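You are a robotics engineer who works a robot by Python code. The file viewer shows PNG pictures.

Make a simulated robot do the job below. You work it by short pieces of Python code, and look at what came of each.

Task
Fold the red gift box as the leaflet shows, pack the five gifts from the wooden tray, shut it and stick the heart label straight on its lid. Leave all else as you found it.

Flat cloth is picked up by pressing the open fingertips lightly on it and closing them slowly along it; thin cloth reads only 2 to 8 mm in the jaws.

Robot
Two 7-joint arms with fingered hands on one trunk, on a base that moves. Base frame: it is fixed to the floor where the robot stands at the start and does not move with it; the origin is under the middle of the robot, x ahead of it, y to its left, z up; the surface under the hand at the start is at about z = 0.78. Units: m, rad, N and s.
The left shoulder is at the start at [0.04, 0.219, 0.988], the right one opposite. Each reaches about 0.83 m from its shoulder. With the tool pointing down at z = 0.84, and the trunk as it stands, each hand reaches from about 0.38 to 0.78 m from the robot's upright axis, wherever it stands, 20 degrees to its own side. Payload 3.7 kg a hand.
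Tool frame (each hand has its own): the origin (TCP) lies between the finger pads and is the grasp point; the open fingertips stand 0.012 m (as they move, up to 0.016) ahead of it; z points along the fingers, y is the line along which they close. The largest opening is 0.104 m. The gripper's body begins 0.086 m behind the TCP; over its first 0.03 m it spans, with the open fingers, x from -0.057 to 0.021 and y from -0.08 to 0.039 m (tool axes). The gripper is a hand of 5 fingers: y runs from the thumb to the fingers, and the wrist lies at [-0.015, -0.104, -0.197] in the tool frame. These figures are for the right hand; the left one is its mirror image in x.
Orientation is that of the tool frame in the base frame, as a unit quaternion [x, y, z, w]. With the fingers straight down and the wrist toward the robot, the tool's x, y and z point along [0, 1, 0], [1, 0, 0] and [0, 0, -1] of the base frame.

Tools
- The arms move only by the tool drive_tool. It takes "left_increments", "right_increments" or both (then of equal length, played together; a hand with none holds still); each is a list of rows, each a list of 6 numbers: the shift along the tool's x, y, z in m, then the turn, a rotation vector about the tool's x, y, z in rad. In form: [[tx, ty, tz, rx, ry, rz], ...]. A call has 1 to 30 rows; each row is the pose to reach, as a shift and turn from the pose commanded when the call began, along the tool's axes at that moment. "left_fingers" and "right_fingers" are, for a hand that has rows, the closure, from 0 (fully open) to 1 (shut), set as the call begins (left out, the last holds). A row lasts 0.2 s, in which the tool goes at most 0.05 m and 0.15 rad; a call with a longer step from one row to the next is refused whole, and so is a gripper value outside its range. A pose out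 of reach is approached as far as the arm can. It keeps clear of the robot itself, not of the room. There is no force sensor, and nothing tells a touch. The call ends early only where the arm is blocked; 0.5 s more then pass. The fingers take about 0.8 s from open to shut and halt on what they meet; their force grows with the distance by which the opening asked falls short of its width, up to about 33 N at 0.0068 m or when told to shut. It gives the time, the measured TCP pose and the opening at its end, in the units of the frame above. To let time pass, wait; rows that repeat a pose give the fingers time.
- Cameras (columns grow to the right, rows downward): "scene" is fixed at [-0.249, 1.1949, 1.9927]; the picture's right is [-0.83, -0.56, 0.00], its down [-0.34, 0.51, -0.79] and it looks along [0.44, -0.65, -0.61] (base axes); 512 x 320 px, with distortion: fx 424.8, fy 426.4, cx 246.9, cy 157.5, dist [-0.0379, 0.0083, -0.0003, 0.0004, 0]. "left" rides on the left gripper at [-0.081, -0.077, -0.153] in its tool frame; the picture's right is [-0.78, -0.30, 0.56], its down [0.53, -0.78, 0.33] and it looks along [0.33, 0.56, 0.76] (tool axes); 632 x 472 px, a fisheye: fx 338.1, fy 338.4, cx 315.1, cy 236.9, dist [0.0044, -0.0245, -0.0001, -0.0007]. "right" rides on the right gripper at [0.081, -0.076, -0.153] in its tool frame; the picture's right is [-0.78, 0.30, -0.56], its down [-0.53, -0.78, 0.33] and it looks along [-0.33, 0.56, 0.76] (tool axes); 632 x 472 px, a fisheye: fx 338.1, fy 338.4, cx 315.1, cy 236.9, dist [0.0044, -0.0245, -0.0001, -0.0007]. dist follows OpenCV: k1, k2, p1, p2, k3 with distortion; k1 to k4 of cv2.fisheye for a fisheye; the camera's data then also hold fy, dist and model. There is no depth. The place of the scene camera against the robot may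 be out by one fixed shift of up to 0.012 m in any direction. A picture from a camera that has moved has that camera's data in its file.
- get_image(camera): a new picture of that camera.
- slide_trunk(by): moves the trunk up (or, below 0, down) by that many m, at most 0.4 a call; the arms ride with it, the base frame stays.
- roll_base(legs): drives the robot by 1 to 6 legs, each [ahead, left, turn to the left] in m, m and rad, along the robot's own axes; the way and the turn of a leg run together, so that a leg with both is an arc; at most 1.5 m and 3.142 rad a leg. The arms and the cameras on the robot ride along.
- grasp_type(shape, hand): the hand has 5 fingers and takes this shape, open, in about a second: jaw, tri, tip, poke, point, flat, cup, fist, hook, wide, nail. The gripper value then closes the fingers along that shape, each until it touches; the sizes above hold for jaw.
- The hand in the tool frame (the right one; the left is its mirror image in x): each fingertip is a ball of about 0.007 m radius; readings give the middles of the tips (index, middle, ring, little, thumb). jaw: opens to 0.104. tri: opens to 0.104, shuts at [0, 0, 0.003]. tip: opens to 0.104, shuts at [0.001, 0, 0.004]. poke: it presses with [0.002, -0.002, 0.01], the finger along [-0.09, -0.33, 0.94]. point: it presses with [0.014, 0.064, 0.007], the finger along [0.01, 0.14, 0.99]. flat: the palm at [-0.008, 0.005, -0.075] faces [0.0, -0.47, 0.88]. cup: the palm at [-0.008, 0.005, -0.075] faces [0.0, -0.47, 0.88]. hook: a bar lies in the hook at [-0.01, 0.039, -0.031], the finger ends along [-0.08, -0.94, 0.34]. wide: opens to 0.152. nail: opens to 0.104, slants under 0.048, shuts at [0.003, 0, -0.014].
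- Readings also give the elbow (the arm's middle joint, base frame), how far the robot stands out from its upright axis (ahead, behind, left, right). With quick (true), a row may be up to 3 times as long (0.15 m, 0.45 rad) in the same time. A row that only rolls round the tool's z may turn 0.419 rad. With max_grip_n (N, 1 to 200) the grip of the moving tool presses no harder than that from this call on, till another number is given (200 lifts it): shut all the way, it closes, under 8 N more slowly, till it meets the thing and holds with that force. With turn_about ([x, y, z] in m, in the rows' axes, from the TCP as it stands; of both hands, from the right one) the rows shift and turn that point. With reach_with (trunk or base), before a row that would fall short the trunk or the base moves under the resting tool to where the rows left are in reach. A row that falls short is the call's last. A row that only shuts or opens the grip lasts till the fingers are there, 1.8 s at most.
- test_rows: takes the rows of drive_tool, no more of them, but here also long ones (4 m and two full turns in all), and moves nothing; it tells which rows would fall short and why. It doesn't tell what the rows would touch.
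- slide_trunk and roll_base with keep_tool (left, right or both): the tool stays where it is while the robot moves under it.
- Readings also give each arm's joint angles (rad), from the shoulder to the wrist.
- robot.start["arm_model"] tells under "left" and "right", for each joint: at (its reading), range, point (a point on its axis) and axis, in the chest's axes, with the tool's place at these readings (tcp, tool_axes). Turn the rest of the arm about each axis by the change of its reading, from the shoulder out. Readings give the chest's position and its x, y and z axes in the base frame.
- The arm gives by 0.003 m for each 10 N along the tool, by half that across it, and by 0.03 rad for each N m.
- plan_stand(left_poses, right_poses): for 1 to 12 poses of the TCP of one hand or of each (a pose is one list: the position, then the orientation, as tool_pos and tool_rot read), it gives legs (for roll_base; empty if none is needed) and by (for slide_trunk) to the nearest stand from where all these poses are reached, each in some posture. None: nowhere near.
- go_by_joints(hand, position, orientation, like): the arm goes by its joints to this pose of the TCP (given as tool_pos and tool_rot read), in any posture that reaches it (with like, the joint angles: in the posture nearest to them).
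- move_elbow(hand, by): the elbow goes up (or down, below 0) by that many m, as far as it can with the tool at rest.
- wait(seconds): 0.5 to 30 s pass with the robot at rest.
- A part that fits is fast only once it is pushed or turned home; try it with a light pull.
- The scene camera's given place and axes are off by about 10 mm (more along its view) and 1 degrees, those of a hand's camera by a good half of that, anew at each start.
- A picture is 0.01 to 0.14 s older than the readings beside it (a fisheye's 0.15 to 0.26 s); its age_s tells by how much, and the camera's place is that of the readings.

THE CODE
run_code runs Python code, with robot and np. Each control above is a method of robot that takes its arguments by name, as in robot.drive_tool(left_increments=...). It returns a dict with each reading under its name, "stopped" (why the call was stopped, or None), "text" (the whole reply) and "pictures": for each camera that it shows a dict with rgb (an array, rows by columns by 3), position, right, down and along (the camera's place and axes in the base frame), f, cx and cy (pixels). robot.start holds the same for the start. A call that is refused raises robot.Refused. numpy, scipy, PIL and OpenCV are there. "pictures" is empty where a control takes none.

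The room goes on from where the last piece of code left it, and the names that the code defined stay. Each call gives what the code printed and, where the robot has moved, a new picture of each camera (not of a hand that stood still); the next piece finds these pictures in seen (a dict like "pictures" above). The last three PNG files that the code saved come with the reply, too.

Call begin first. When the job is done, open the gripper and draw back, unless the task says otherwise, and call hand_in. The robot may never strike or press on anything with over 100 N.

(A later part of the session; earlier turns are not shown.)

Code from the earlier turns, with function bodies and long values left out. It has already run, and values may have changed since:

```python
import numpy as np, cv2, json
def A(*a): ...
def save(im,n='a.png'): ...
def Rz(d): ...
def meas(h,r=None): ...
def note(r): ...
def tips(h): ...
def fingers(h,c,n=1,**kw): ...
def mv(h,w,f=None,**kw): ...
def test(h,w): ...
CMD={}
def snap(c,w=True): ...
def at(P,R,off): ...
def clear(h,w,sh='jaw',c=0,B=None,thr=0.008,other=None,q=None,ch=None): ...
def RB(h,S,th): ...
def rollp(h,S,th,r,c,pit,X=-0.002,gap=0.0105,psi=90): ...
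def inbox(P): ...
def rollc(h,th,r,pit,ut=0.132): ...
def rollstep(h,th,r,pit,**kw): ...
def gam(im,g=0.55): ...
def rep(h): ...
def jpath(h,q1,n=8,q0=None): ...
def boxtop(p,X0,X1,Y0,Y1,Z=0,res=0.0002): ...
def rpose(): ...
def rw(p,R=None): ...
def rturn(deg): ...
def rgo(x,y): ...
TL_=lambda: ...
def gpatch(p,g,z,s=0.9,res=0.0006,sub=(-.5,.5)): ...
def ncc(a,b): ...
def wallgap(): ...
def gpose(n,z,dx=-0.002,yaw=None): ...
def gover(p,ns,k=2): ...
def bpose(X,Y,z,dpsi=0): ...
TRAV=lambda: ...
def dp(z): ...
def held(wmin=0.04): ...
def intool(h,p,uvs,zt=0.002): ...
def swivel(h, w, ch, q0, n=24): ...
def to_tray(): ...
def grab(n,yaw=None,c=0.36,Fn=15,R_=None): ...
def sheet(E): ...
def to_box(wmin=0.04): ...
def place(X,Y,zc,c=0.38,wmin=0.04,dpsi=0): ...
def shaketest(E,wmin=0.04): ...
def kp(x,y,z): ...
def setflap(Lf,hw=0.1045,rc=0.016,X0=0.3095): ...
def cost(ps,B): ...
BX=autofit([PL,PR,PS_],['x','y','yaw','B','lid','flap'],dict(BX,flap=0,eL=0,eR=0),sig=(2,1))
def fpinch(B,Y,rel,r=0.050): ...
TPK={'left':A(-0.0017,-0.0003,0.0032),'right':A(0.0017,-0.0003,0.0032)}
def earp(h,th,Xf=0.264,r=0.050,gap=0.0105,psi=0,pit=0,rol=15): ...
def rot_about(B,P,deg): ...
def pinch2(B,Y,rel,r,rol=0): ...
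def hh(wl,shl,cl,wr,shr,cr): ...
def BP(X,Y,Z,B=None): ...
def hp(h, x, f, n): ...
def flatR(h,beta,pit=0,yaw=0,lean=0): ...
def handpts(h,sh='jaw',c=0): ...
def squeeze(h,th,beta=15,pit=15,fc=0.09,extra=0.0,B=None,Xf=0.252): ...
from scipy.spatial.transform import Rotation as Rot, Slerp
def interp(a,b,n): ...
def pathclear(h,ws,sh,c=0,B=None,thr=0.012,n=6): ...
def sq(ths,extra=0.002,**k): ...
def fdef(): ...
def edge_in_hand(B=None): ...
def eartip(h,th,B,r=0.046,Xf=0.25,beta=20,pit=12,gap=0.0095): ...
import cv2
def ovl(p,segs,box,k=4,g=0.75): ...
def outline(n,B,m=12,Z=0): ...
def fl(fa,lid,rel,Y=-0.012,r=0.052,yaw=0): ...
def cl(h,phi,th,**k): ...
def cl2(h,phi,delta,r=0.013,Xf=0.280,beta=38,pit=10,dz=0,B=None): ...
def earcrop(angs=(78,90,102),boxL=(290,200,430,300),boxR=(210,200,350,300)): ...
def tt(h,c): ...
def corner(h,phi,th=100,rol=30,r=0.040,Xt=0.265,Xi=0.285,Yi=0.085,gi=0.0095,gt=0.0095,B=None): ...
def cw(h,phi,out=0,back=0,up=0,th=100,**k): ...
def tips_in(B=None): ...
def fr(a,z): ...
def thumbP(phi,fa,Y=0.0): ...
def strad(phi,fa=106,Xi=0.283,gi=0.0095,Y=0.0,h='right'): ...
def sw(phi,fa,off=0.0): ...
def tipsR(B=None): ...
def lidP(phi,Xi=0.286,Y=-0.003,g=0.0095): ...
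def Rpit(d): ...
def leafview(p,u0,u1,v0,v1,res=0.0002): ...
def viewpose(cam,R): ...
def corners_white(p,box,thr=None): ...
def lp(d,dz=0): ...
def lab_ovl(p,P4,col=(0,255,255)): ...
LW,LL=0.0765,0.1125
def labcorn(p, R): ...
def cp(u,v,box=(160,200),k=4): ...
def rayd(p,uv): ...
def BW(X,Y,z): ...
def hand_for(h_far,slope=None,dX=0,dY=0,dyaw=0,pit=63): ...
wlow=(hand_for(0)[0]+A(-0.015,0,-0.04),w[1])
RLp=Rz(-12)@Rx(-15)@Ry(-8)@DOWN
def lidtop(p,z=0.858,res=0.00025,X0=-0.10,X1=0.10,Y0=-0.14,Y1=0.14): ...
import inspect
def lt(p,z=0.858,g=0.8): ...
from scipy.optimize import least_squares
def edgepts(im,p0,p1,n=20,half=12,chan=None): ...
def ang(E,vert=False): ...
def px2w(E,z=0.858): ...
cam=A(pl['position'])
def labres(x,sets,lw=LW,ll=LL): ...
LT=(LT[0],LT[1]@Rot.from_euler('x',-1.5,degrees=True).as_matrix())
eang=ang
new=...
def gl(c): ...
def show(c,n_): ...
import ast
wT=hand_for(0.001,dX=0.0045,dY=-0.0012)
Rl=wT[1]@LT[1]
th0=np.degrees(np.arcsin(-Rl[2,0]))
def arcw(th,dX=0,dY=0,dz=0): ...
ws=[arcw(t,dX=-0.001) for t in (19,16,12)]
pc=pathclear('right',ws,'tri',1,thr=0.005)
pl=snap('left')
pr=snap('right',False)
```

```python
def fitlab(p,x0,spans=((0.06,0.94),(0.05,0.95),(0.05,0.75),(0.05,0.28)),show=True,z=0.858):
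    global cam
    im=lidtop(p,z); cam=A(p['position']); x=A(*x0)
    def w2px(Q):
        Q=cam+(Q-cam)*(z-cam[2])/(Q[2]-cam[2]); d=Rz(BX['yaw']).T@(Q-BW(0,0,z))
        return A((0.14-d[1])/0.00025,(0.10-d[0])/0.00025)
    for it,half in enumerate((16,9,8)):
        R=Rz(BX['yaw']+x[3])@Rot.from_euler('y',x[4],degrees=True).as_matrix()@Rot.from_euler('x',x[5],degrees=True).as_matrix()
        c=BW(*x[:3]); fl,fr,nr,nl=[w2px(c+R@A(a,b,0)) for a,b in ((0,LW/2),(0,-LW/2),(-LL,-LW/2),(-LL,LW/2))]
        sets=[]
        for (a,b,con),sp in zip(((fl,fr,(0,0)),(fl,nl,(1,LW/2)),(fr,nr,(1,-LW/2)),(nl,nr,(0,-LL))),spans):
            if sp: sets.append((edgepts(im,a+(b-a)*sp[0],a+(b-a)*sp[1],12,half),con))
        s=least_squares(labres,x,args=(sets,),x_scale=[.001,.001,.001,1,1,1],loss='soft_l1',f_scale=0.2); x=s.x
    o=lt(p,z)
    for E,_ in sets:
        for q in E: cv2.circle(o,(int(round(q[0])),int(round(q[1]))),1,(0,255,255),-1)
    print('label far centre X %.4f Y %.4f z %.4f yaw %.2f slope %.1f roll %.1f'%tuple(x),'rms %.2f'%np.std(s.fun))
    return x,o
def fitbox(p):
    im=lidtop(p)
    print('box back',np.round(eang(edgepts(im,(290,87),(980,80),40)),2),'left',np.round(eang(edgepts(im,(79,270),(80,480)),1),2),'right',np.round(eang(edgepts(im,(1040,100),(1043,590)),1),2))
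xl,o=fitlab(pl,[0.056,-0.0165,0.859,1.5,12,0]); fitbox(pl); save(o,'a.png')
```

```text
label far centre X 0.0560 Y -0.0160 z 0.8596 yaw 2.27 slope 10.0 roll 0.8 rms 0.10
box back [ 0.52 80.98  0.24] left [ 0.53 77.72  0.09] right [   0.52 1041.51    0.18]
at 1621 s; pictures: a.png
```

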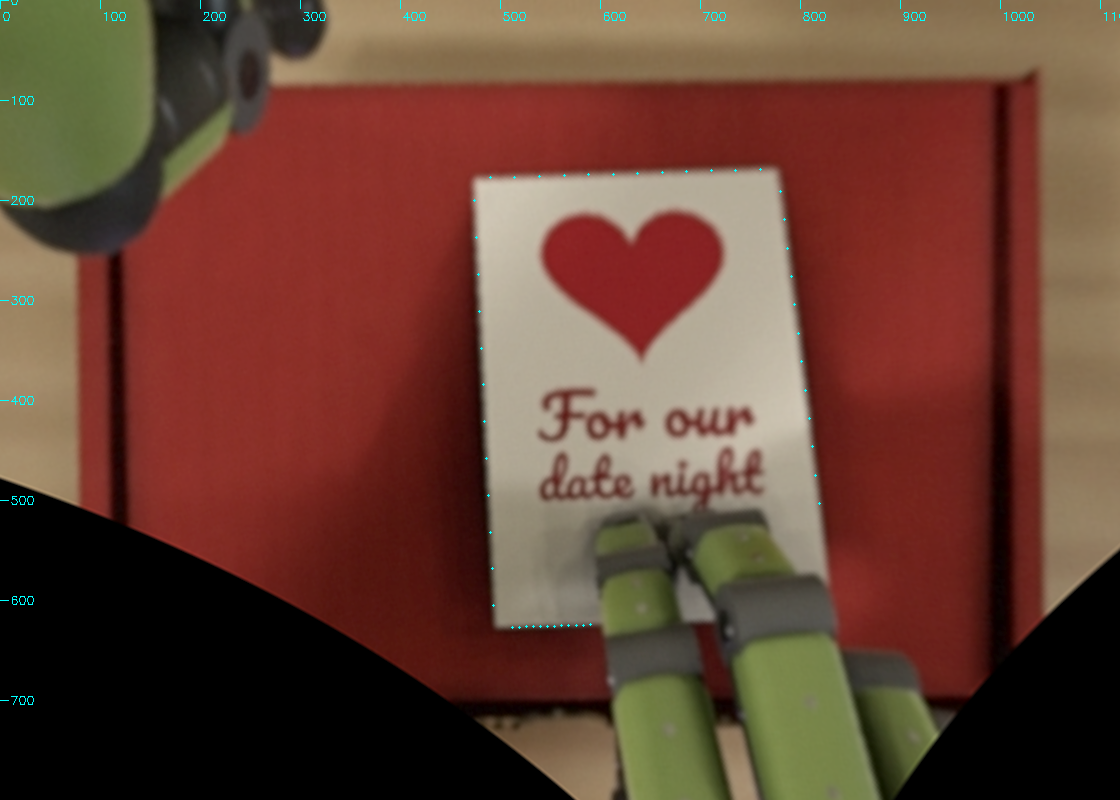

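```python
w9=arcw(9.5,dX=0.0)
wq=(w9[0]+Rz(BX['yaw'])@A(0,0.0008,0),Rz(-1.9)@w9[1])
print(wq[0]); print(clear('right',wq,'tri',1,thr=0.008)); print(clear('right',wq,'tri',0.92,thr=0.008))
pc=pathclear('right',[wq],'tri',1,thr=0.002); print(pc)
if not pc: mv('right',[w9,wq],v=0.006,wv=0.03)
pl=snap('left'); pr=snap('right',False)
xl,o=fitlab(pl,[0.057,-0.018,0.859,0.8,8,0]); fitbox(pl); save(o,'a.png')
save(ovl(pr,[],(180,200,400,400),k=5),'b.png')
```

```text
[ 0.4628 -0.1244  0.8768]
t-F:7 t-lid:5 t-flap:7
t-F:5 t-lid:0 t-flap:4
[]
right pos [ 0.4633 -0.1263  0.8764] err mm [ 0.5 -1.9 -0.4] ang [-0.1 -0.1  0.1] w 0.0 q [ 0.23  0.05 -0.94  1.42  1.53  0.96 -1.39] el [ 0.04 -0.34  0.91]
label far centre X 0.0565 Y -0.0162 z 0.8598 yaw 1.51 slope 7.1 roll 0.8 rms 0.12
box back [ 0.53 80.98  0.24] left [ 0.52 77.06  0.09] right [   0.53 1040.94    0.18]
at 1623 s; pictures: scene, right, a.png, b.png
```

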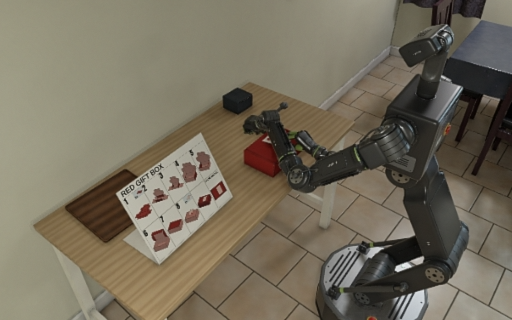

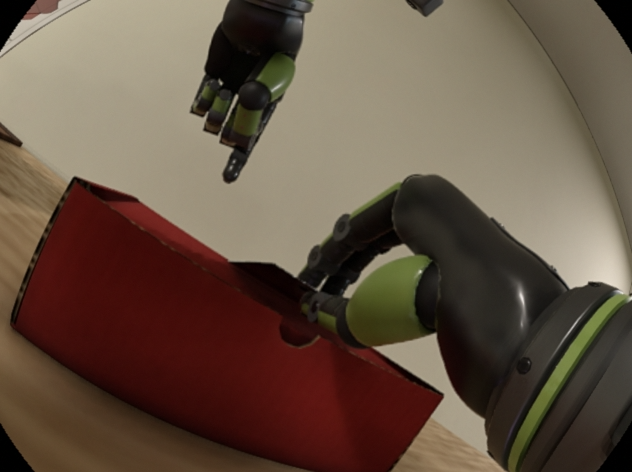

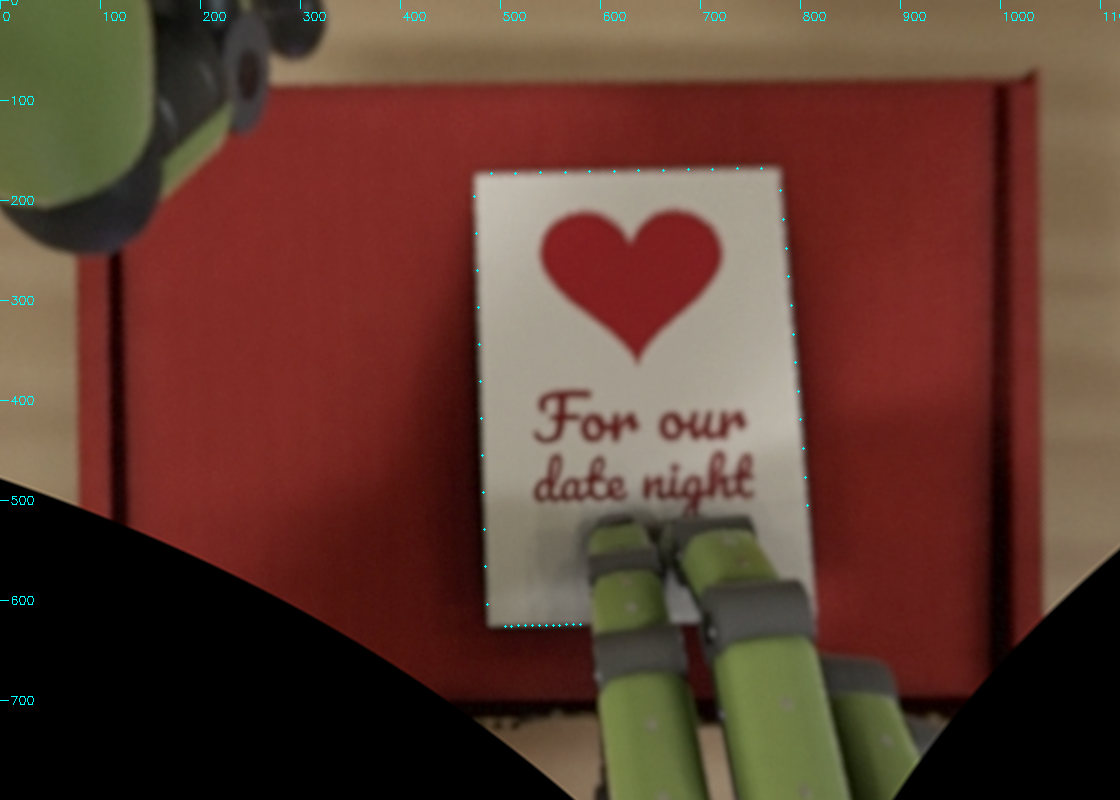

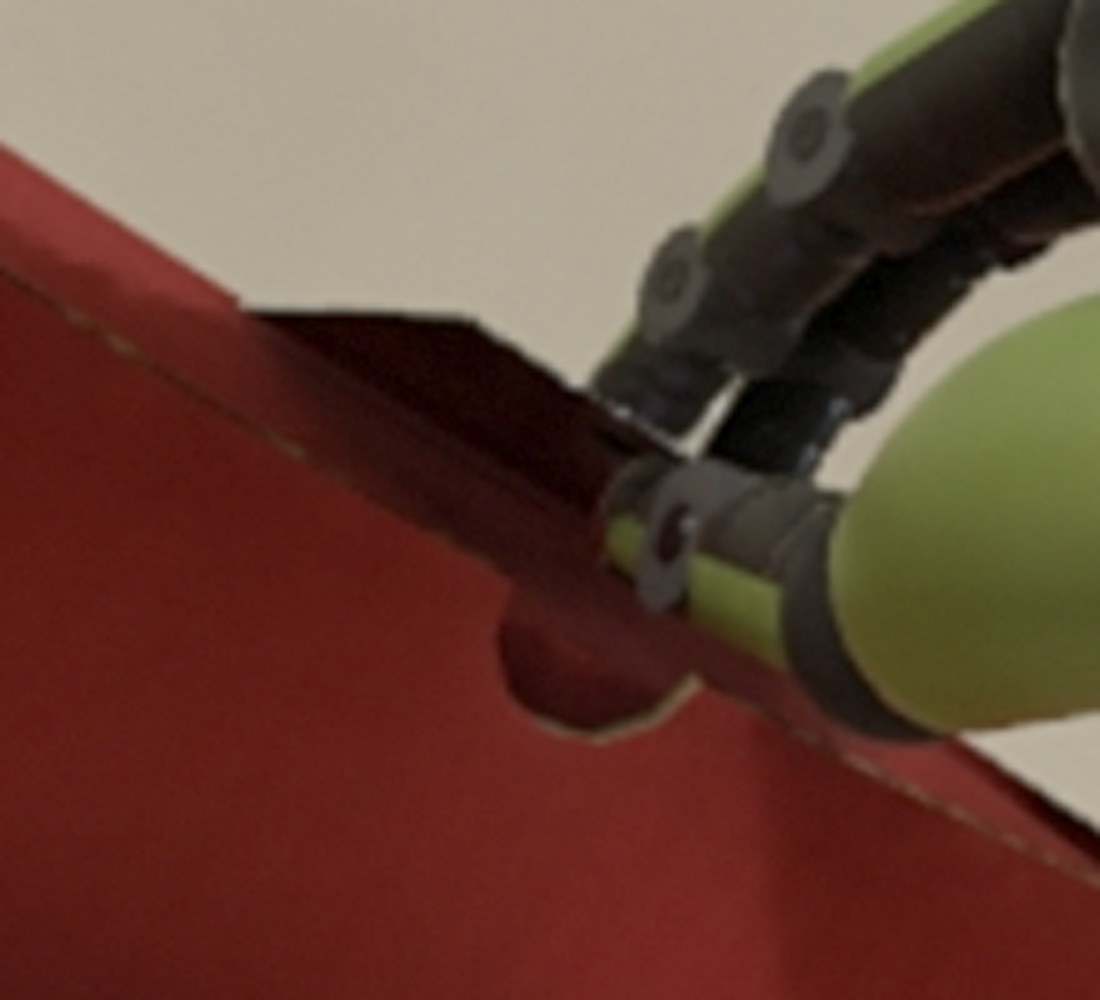

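```python
wq2=(wq[0]+Rz(BX['yaw'])@A(0.0005,0.0,0),Rz(-2.0)@wq[1])
pc=pathclear('right',[wq2],'tri',1,thr=0.002); print(pc)
if not pc: mv('right',[wq2],v=0.006,wv=0.03)
pl=snap('left'); pr=snap('right',False)
xl,o=fitlab(pl,xl); fitbox(pl); save(o,'a.png')
```

```text
[]
right pos [ 0.4637 -0.1268  0.8764] err mm [ 0.4 -2.4 -0.4] ang [-0.3 -0.1 -0. ] w 0.0 q [ 0.23  0.02 -0.93  1.4   1.52  0.99 -1.4 ] el [ 0.05 -0.34  0.91]
label far centre X 0.0569 Y -0.0198 z 0.8598 yaw -0.46 slope 7.1 roll 0.9 rms 0.10
box back [ 0.53 80.97  0.28] left [ 0.54 77.35  0.15] right [   0.52 1041.31    0.21]
at 1624 s; pictures: scene, a.png
```

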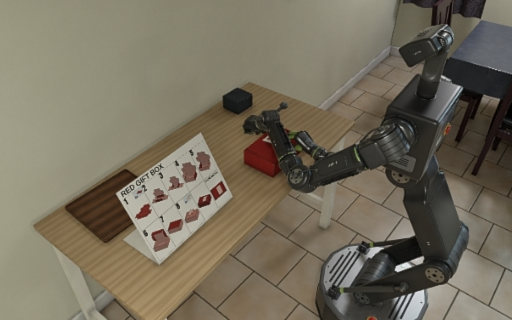

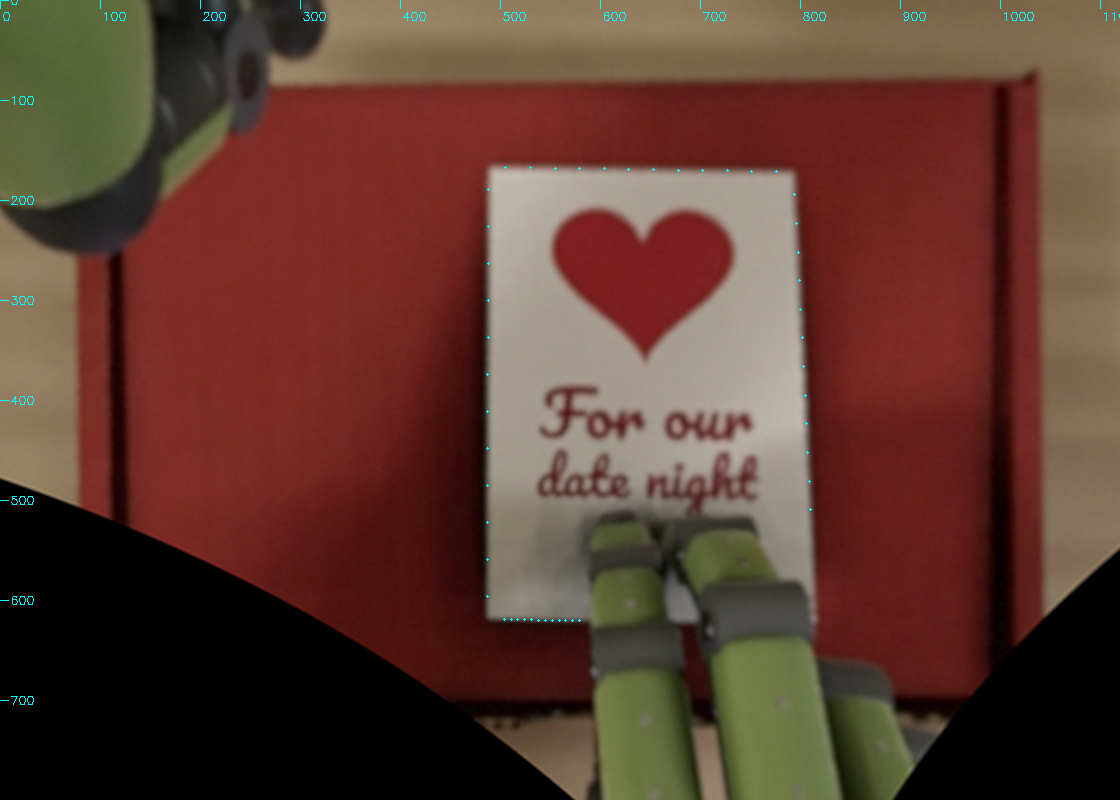

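```python
wq3=(wq2[0]+Rz(BX['yaw'])@A(0.0003,-0.0008,0),Rz(1.0)@wq2[1])
pc=pathclear('right',[wq3],'tri',1,thr=0.002); print(pc)
if not pc: mv('right',[wq3],v=0.006,wv=0.03)
pl=snap('left')
xl,o=fitlab(pl,xl); fitbox(pl); save(o,'a.png')
# plan of the left fingertip
for X in (0.047,):
    wp=at(BW(X,-0.0194,0.868),RLp,TPK['left']); wa=at(BW(X,-0.0194,0.89),RLp,TPK['left'])
    print(wp[0],[round(hh(w_,'poke',0,wq3,'tri',0.9),3) for w_ in (wa,wp)],pathclear('left',[wa,wp],'poke',0,thr=0.008))
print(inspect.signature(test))
```

```text
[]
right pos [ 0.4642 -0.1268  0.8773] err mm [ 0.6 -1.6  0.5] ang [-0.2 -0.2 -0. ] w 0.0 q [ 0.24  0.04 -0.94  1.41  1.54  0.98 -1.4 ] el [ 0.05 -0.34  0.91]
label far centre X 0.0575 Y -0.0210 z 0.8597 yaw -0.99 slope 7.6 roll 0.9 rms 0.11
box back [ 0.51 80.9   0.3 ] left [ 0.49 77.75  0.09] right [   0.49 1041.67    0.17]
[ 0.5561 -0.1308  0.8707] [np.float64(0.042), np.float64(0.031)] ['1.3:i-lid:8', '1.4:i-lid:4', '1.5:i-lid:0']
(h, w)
at 1625 s; pictures: scene, a.png
```

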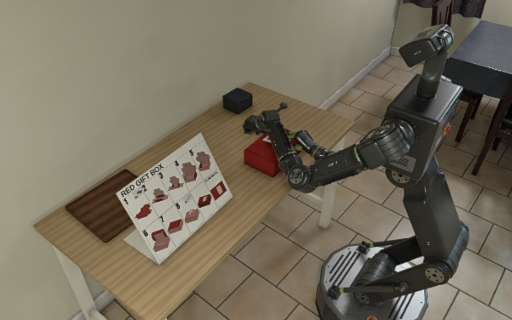

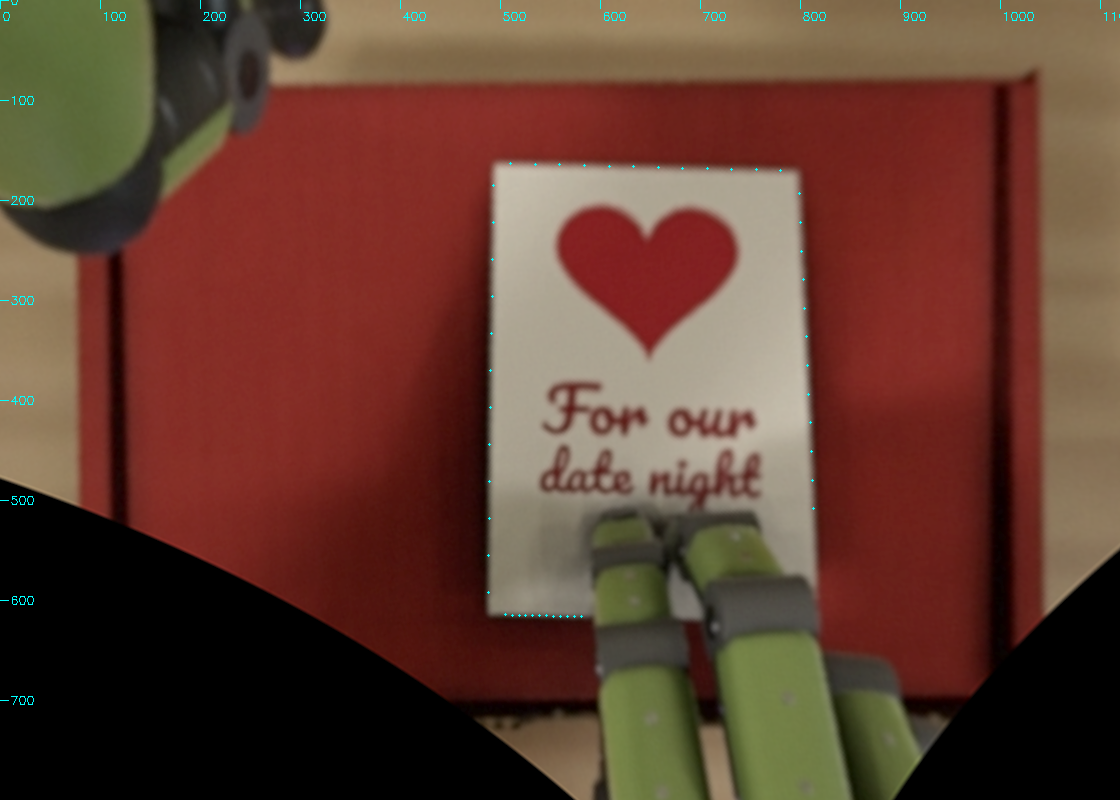

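```python
for i in range(3):
    note(robot.wait(seconds=1.5))
    pl=snap('left',False)
    xl,o=fitlab(pl,xl)
save(o,'a.png'); print(meas('right')[0])
```

```text
label far centre X 0.0578 Y -0.0212 z 0.8597 yaw -0.95 slope 7.8 roll 0.9 rms 0.10
label far centre X 0.0578 Y -0.0212 z 0.8597 yaw -0.94 slope 7.8 roll 0.9 rms 0.10
label far centre X 0.0578 Y -0.0211 z 0.8597 yaw -0.79 slope 7.8 roll 0.9 rms 0.10
[ 0.4641 -0.1266  0.8774]
at 1630 s; pictures: scene, a.png
```

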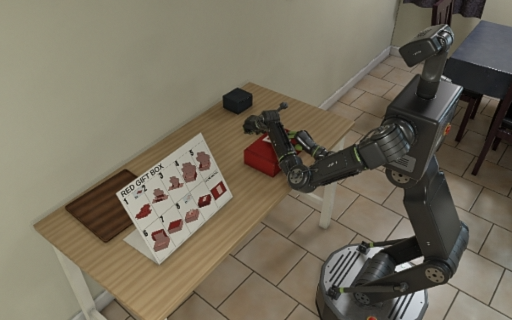

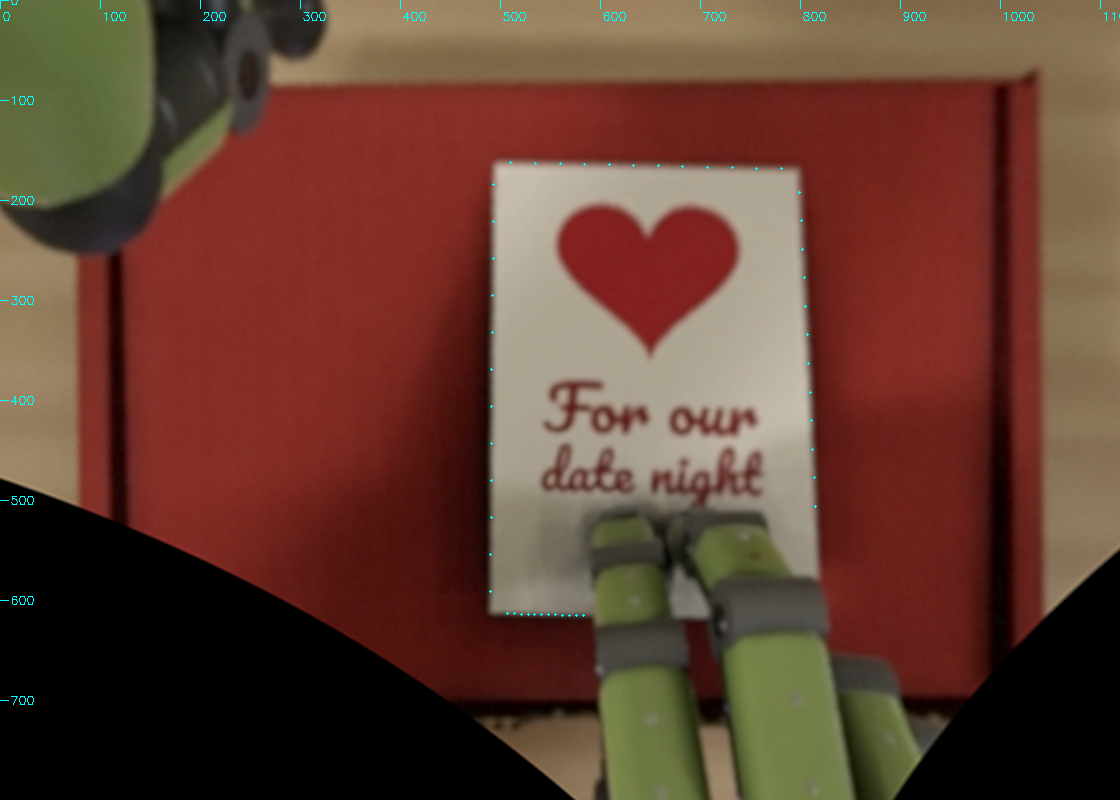

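```python
wc=wq3
for i in range(4):
    e=0.52-xl[3]
    if abs(e)<0.35: break
    wc=(wc[0],Rz(np.clip(e,-1.2,1.2))@wc[1])
    mv('right',[wc],v=0.006,wv=0.03,quiet=True)
    note(robot.wait(seconds=0.5)); pl=snap('left')
    xl,o=fitlab(pl,xl)
save(o,'a.png'); print(meas('right')[0]); fitbox(pl)
```

```text
label far centre X 0.0574 Y -0.0202 z 0.8598 yaw -0.17 slope 7.1 roll 1.0 rms 0.12
label far centre X 0.0584 Y -0.0190 z 0.8598 yaw 0.42 slope 7.6 roll 0.8 rms 0.10
[ 0.4653 -0.1267  0.877 ]
box back [ 0.52 80.97  0.32] left [ 0.55 77.37  0.09] right [   0.51 1041.14    0.18]
at 1633 s; pictures: scene, a.png
```

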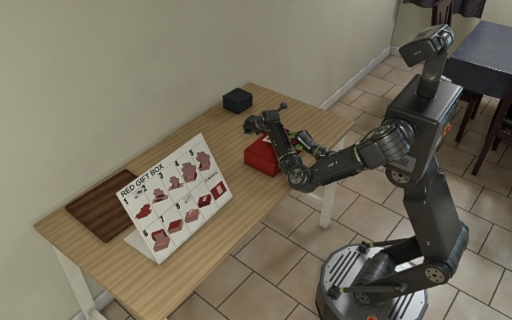

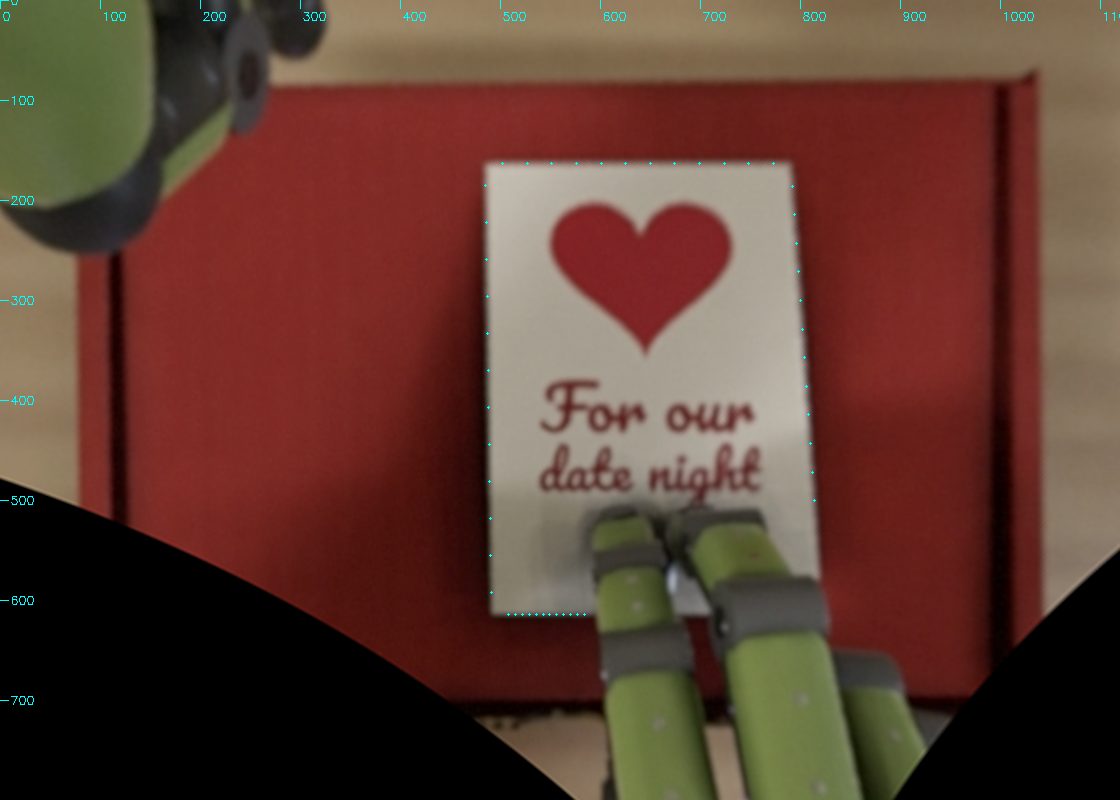

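```python
wa0=at(BW(0.048,0.0,0.91),RLp,TPK['left']); wa=at(BW(0.048,-0.019,0.878),RLp,TPK['left']); wp=at(BW(0.048,-0.019,0.865),RLp,TPK['left'])
print(test('left',[wa0,wa,wp]))
print([round(hh(w_,'poke',0,CMD['right'],'tri',0.9),3) for w_ in (wa0,wa,wp)])
pc=pathclear('left',[wa0,wa],'poke',0,thr=0.008); print(pc)
if not pc: mv('left',[wa0,wa],v=0.04)
pl=snap('left'); pr=snap('right',False)
save(lt(pl),'a.png'); print(tips('left'))
```

```text
every row is in reach
left fingertips at the last pose, as now bent (base frame): [[0.558, -0.133, 0.866], [0.551, -0.108, 0.91], [0.551, -0.09, 0.914], [0.552, -0.077, 0.916], [0.55, -0.124, 0.909]]
[np.float64(0.06), np.float64(0.036), np.float64(0.03)]
[]
left pos [ 0.559  -0.1309  0.8809] err mm [ 1.9 -0.5  0.2] ang [ 0.3 -0.1 -0.2] w 0.0002 q [ 0.81  0.22 -0.79  1.31  0.45 -1.    0.67] el [0.22 0.14 1.01]
[[ 0.5598 -0.1337  0.8786]
 [ 0.5524 -0.1082  0.923 ]
 [ 0.5522 -0.0906  0.9263]
 [ 0.5535 -0.0783  0.9293]
 [ 0.5512 -0.1249  0.9212]]
at 1634 s; pictures: scene, left, a.png
```

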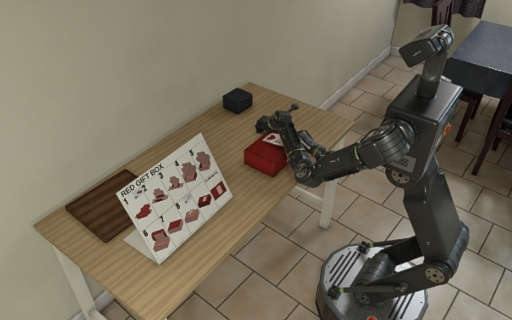

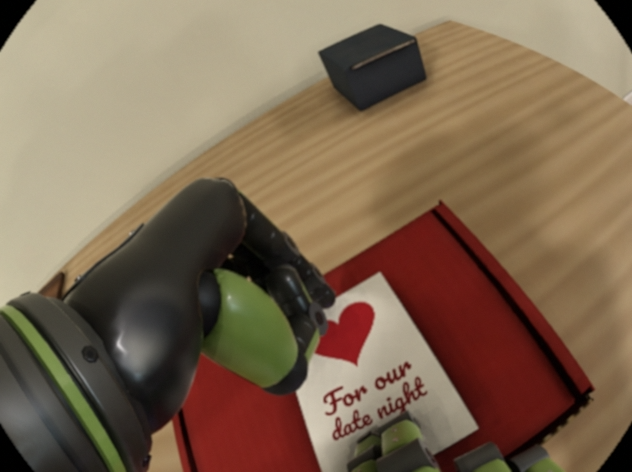

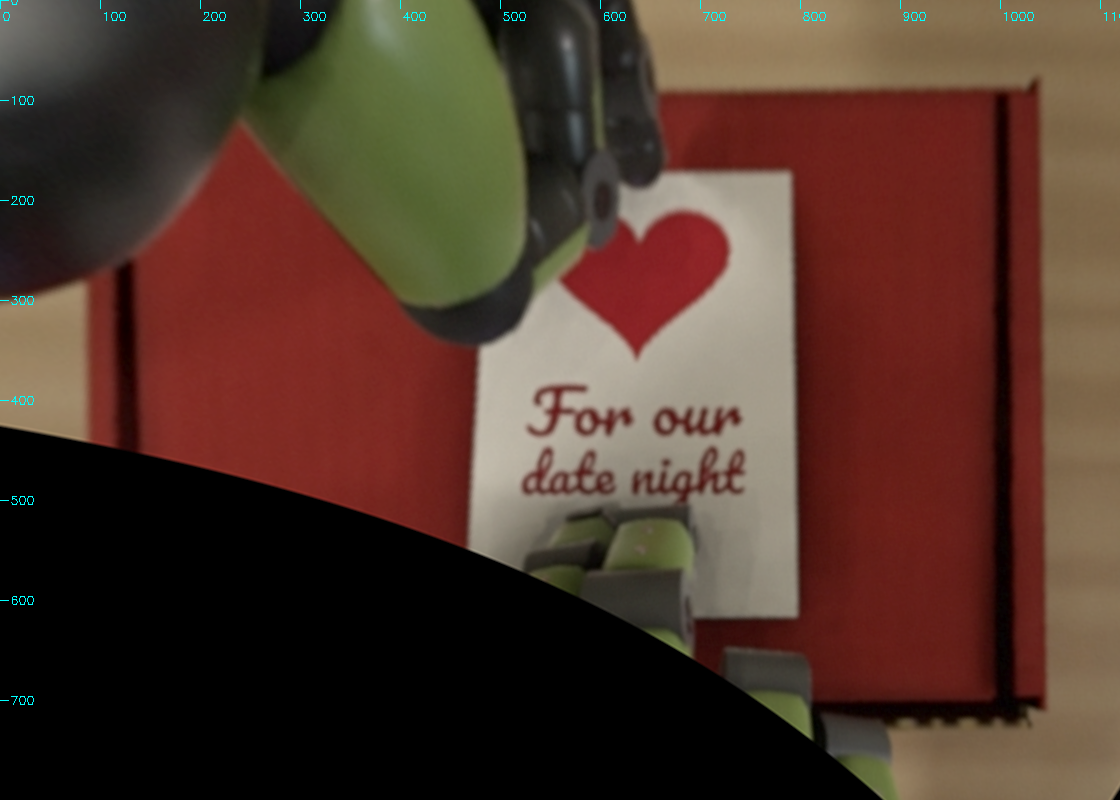

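```python
for z in (0.871,0.869,0.867,0.8655):
    w_=at(BW(0.047,-0.019,z),RLp,TPK['left'])
    mv('left',[w_],v=0.008,quiet=True)
    note(robot.wait(seconds=0.5))
    print(z,np.round((meas('left')[0]-CMD['left'][0])*1000,1),tips('left')[0])
pl=snap('left'); pr=snap('right',False)
save(lt(pl),'a.png'); save(ovl(pr,[],(180,200,400,400),k=5),'b.png')
```

```text
0.871 [0.8 0.2 0.3] [ 0.5582 -0.1329  0.8716]
0.869 [ 0.7 -0.6 -0.1] [ 0.5581 -0.1337  0.8692]
0.867 [-0.1 -0.1  1.1] [ 0.5601 -0.1339  0.8674]
0.8655 [ 1.6 -0.6  1.7] [ 0.5549 -0.1334  0.8687]
at 1640 s; pictures: scene, left, a.png, b.png
```

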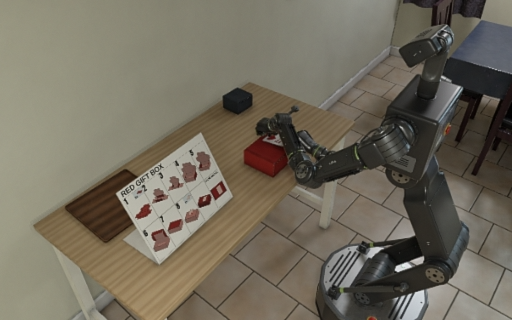

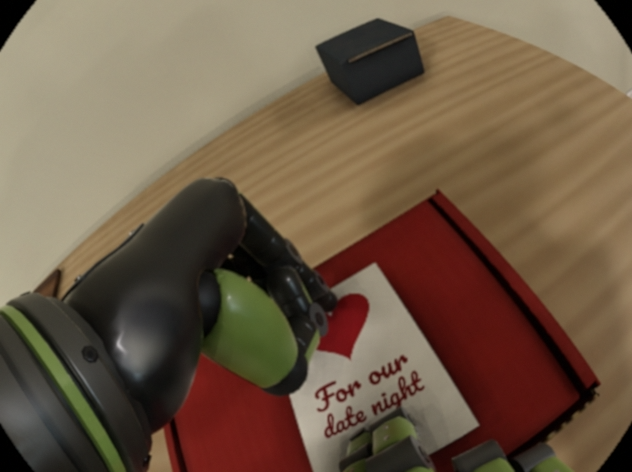

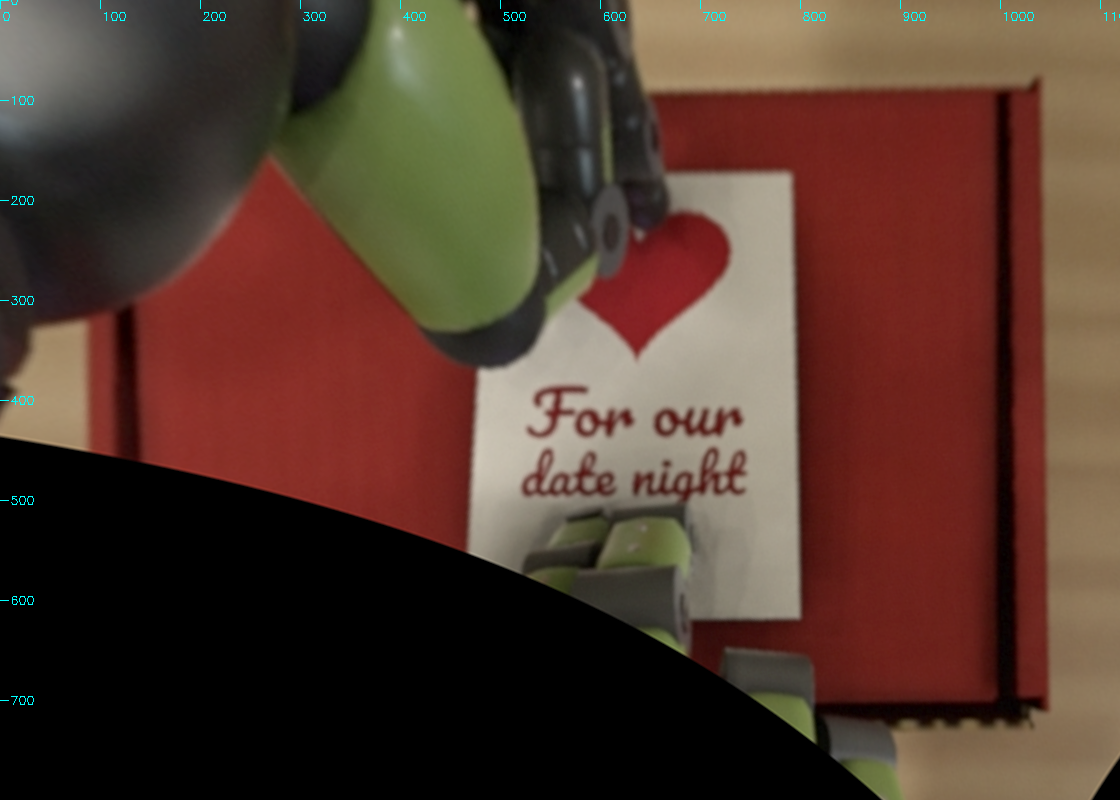

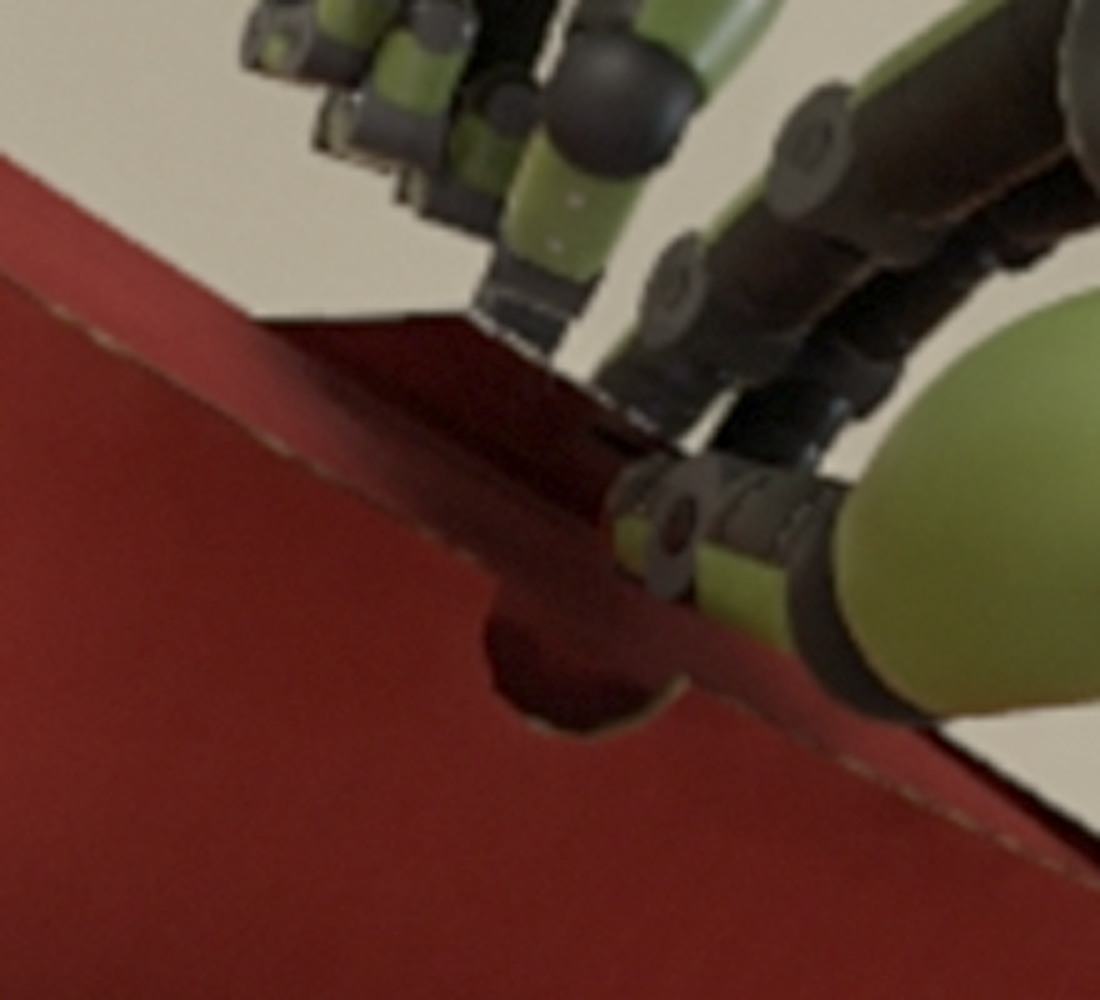

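```python
print(tips('right'))
wu=(wc[0]+A(0.0003,0,0.003),wc[1])
mv('right',[wu],v=0.006,quiet=True)
fingers('right',0.92,3)
print(tips('right')); print(meas('right')[0]-CMD['right'][0])
pl=snap('left'); pr=snap('right',False)
save(lt(pl),'a.png'); save(ovl(pr,[],(180,200,400,400),k=5),'b.png')
```

```text
[[ 0.4719 -0.1193  0.881 ]
 [ 0.4705 -0.1359  0.8813]
 [ 0.4029 -0.1495  0.9029]
 [ 0.3968 -0.1603  0.9036]
 [ 0.4646 -0.1272  0.8705]]
right pos [ 0.4642 -0.1269  0.8779] err mm [ 0.3 -1.7 -1.9] ang [-0.  -0.3 -0. ] w 0.0094 q [ 0.24  0.07 -0.95  1.44  1.55  0.96 -1.39] el [ 0.05 -0.35  0.91]
[[ 0.473  -0.1181  0.8857]
 [ 0.4719 -0.136   0.8853]
 [ 0.4093 -0.1492  0.897 ]
 [ 0.4027 -0.1605  0.8993]
 [ 0.4618 -0.1273  0.8656]]
[ 0.0003 -0.0017 -0.0019]
at 1643 s; pictures: scene, right, a.png, b.png
```

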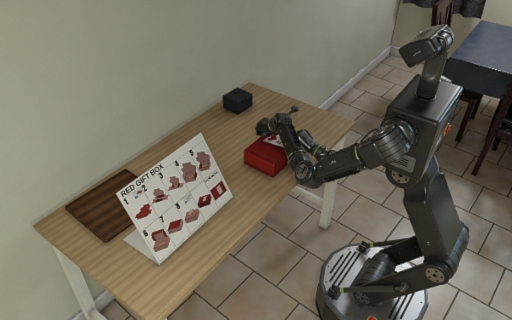

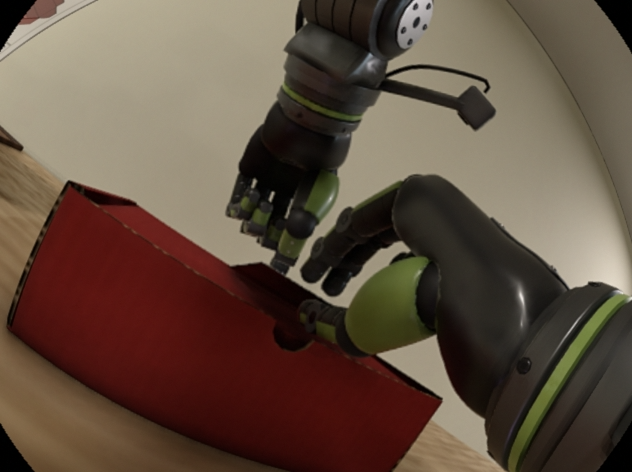

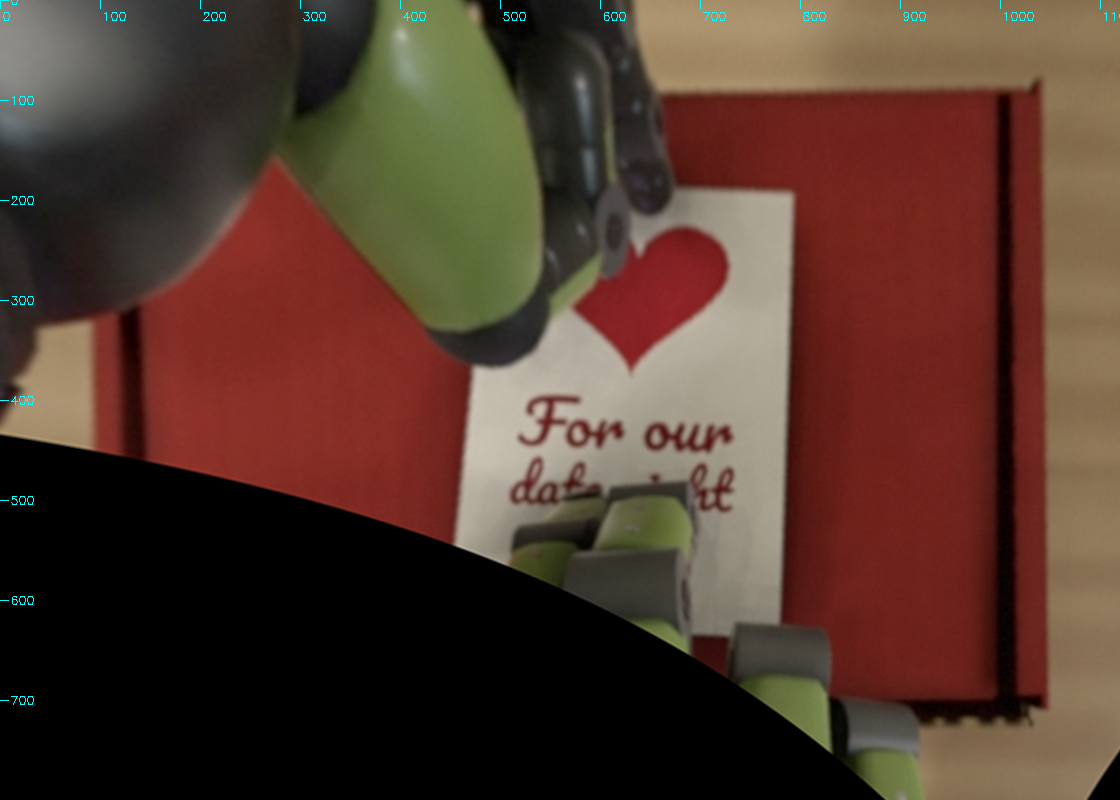

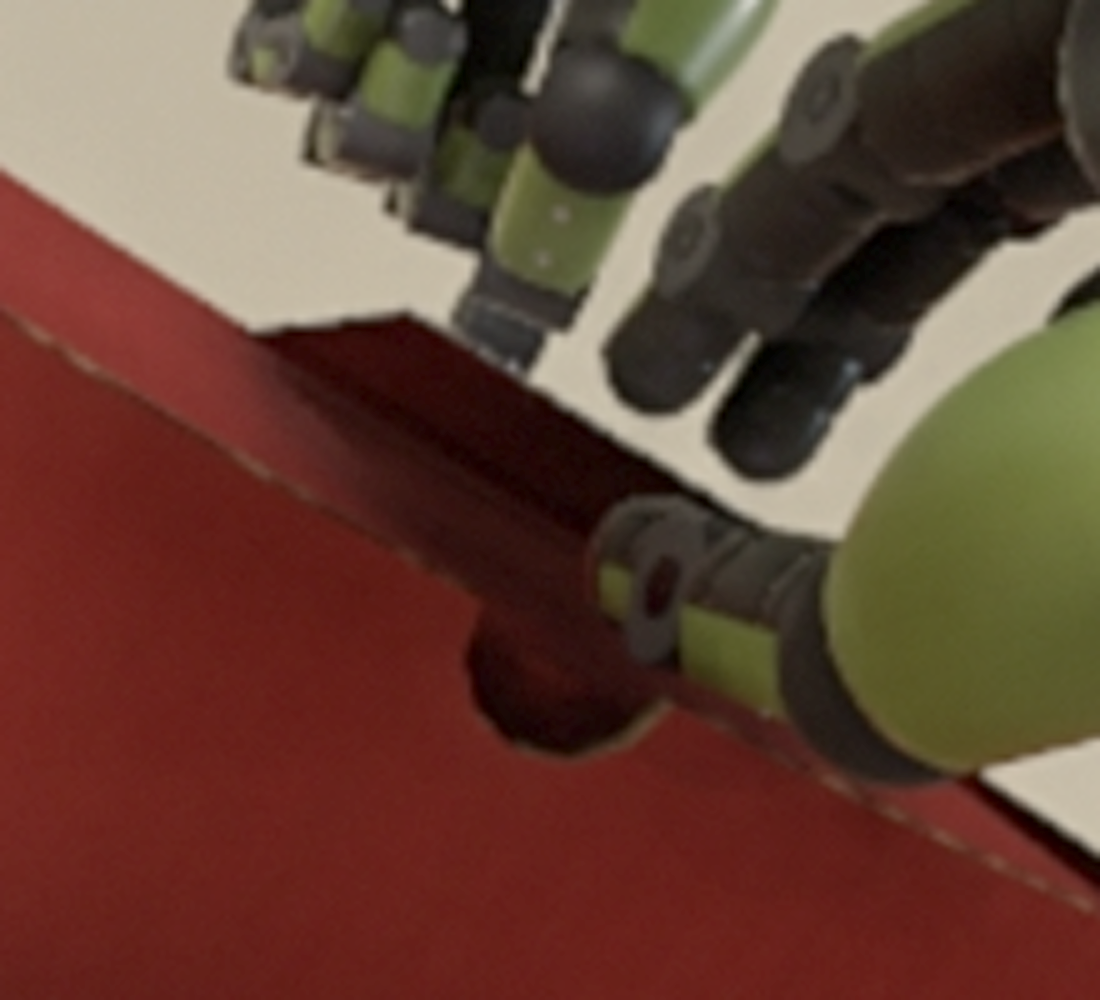

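```python
print(np.round((meas('left')[0]-CMD['left'][0])*1000,1),tips('left')[0])
def rel(p,far=((690,189),(780,191)),right=((794,210),(781,610)),bb=((700,92),(980,90)),br=((1043,120),(1047,680))):
    im=lidtop(p)
    f=eang(edgepts(im,*far)); r=eang(edgepts(im,*right),1); b=eang(edgepts(im,*bb)); s_=eang(edgepts(im,*br),1)
    print('label far',np.round(f,2),'right',np.round(r,2),'| box back',np.round(b,2),'right',np.round(s_,2))
    return f,r,b,s_
rel(pl)
xl2,o=fitlab(pl,[0.052,-0.0198,0.859,-1.8,7,0],spans=((0.68,0.95),(0.45,0.78),(0.05,0.93),(0.77,0.82)))
save(o,'a.png'); print(pl['position'])
```

```text
[ 0.2 -0.2  1.2] [ 0.5557 -0.1334  0.8676]
label far [ -2.21 186.04   0.08] right [ -1.82 786.8    0.06] | box back [ 0.77 92.95  0.25] right [   0.59 1044.67    0.2 ]
label far centre X 0.0538 Y -0.0203 z 0.8572 yaw -2.25 slope 7.4 roll -0.7 rms 0.06
[ 0.4505 -0.1542  1.0265]
at 1643 s; pictures: a.png
```

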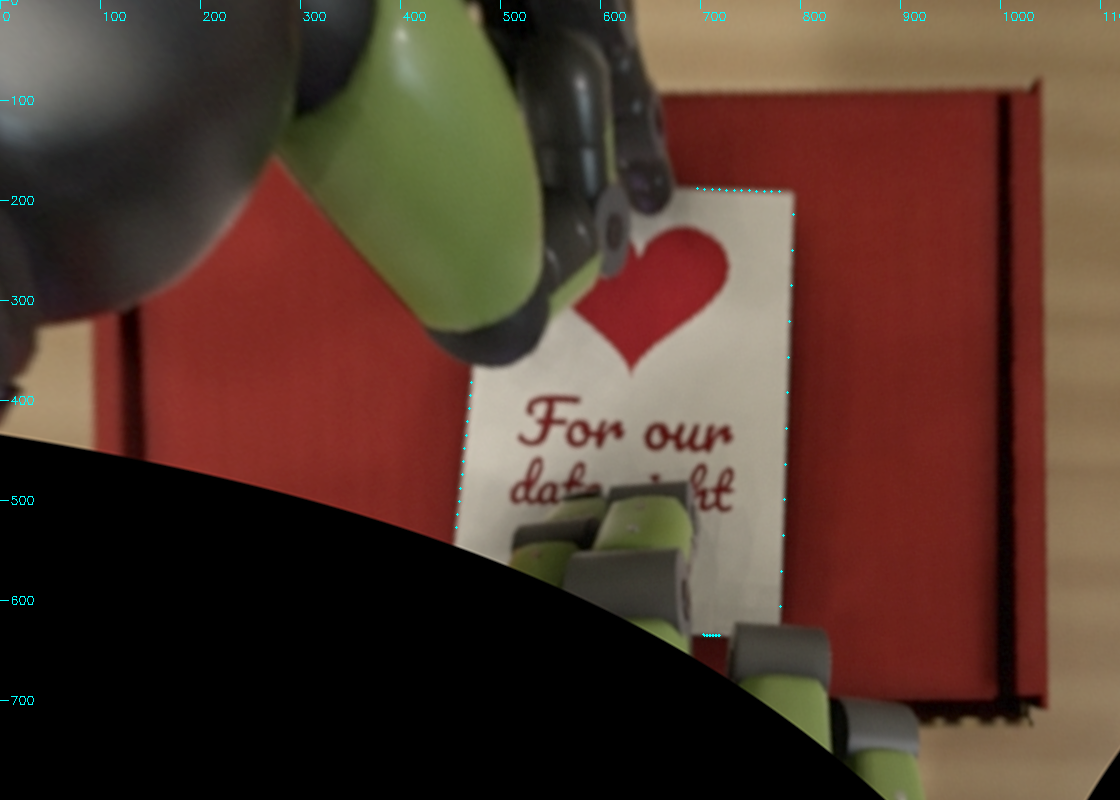

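```python
SP=((0.68,0.95),(0.45,0.78),(0.05,0.93),(0.77,0.82))
mv('left',[at(BW(0.047,-0.019,0.871),RLp,TPK['left'])],v=0.006,quiet=True)
pl=snap('left'); xl2,o=fitlab(pl,xl2,spans=SP)
wu2=(wu[0]+Rz(BX['yaw'])@A(0.0,-0.003,0.001),wu[1])
mv('right',[wu2],v=0.004)
pl=snap('left'); xl2,o=fitlab(pl,xl2,spans=SP); pr=snap('right',False)
save(o,'a.png'); save(ovl(pr,[],(180,200,400,400),k=5),'b.png')
```

```text
label far centre X 0.0498 Y -0.0181 z 0.8591 yaw -1.72 slope 7.9 roll -0.4 rms 0.06
right pos [ 0.4644 -0.1299  0.8813] err mm [ 0.7 -1.7  0.5] ang [-0.1 -0.4 -0.1] w 0.0094 q [ 0.24  0.07 -0.94  1.45  1.56  0.95 -1.4 ] el [ 0.05 -0.36  0.91]
label far centre X 0.0500 Y -0.0184 z 0.8591 yaw -0.26 slope 8.7 roll -0.4 rms 0.06
at 1645 s; pictures: scene, left, a.png, b.png
```

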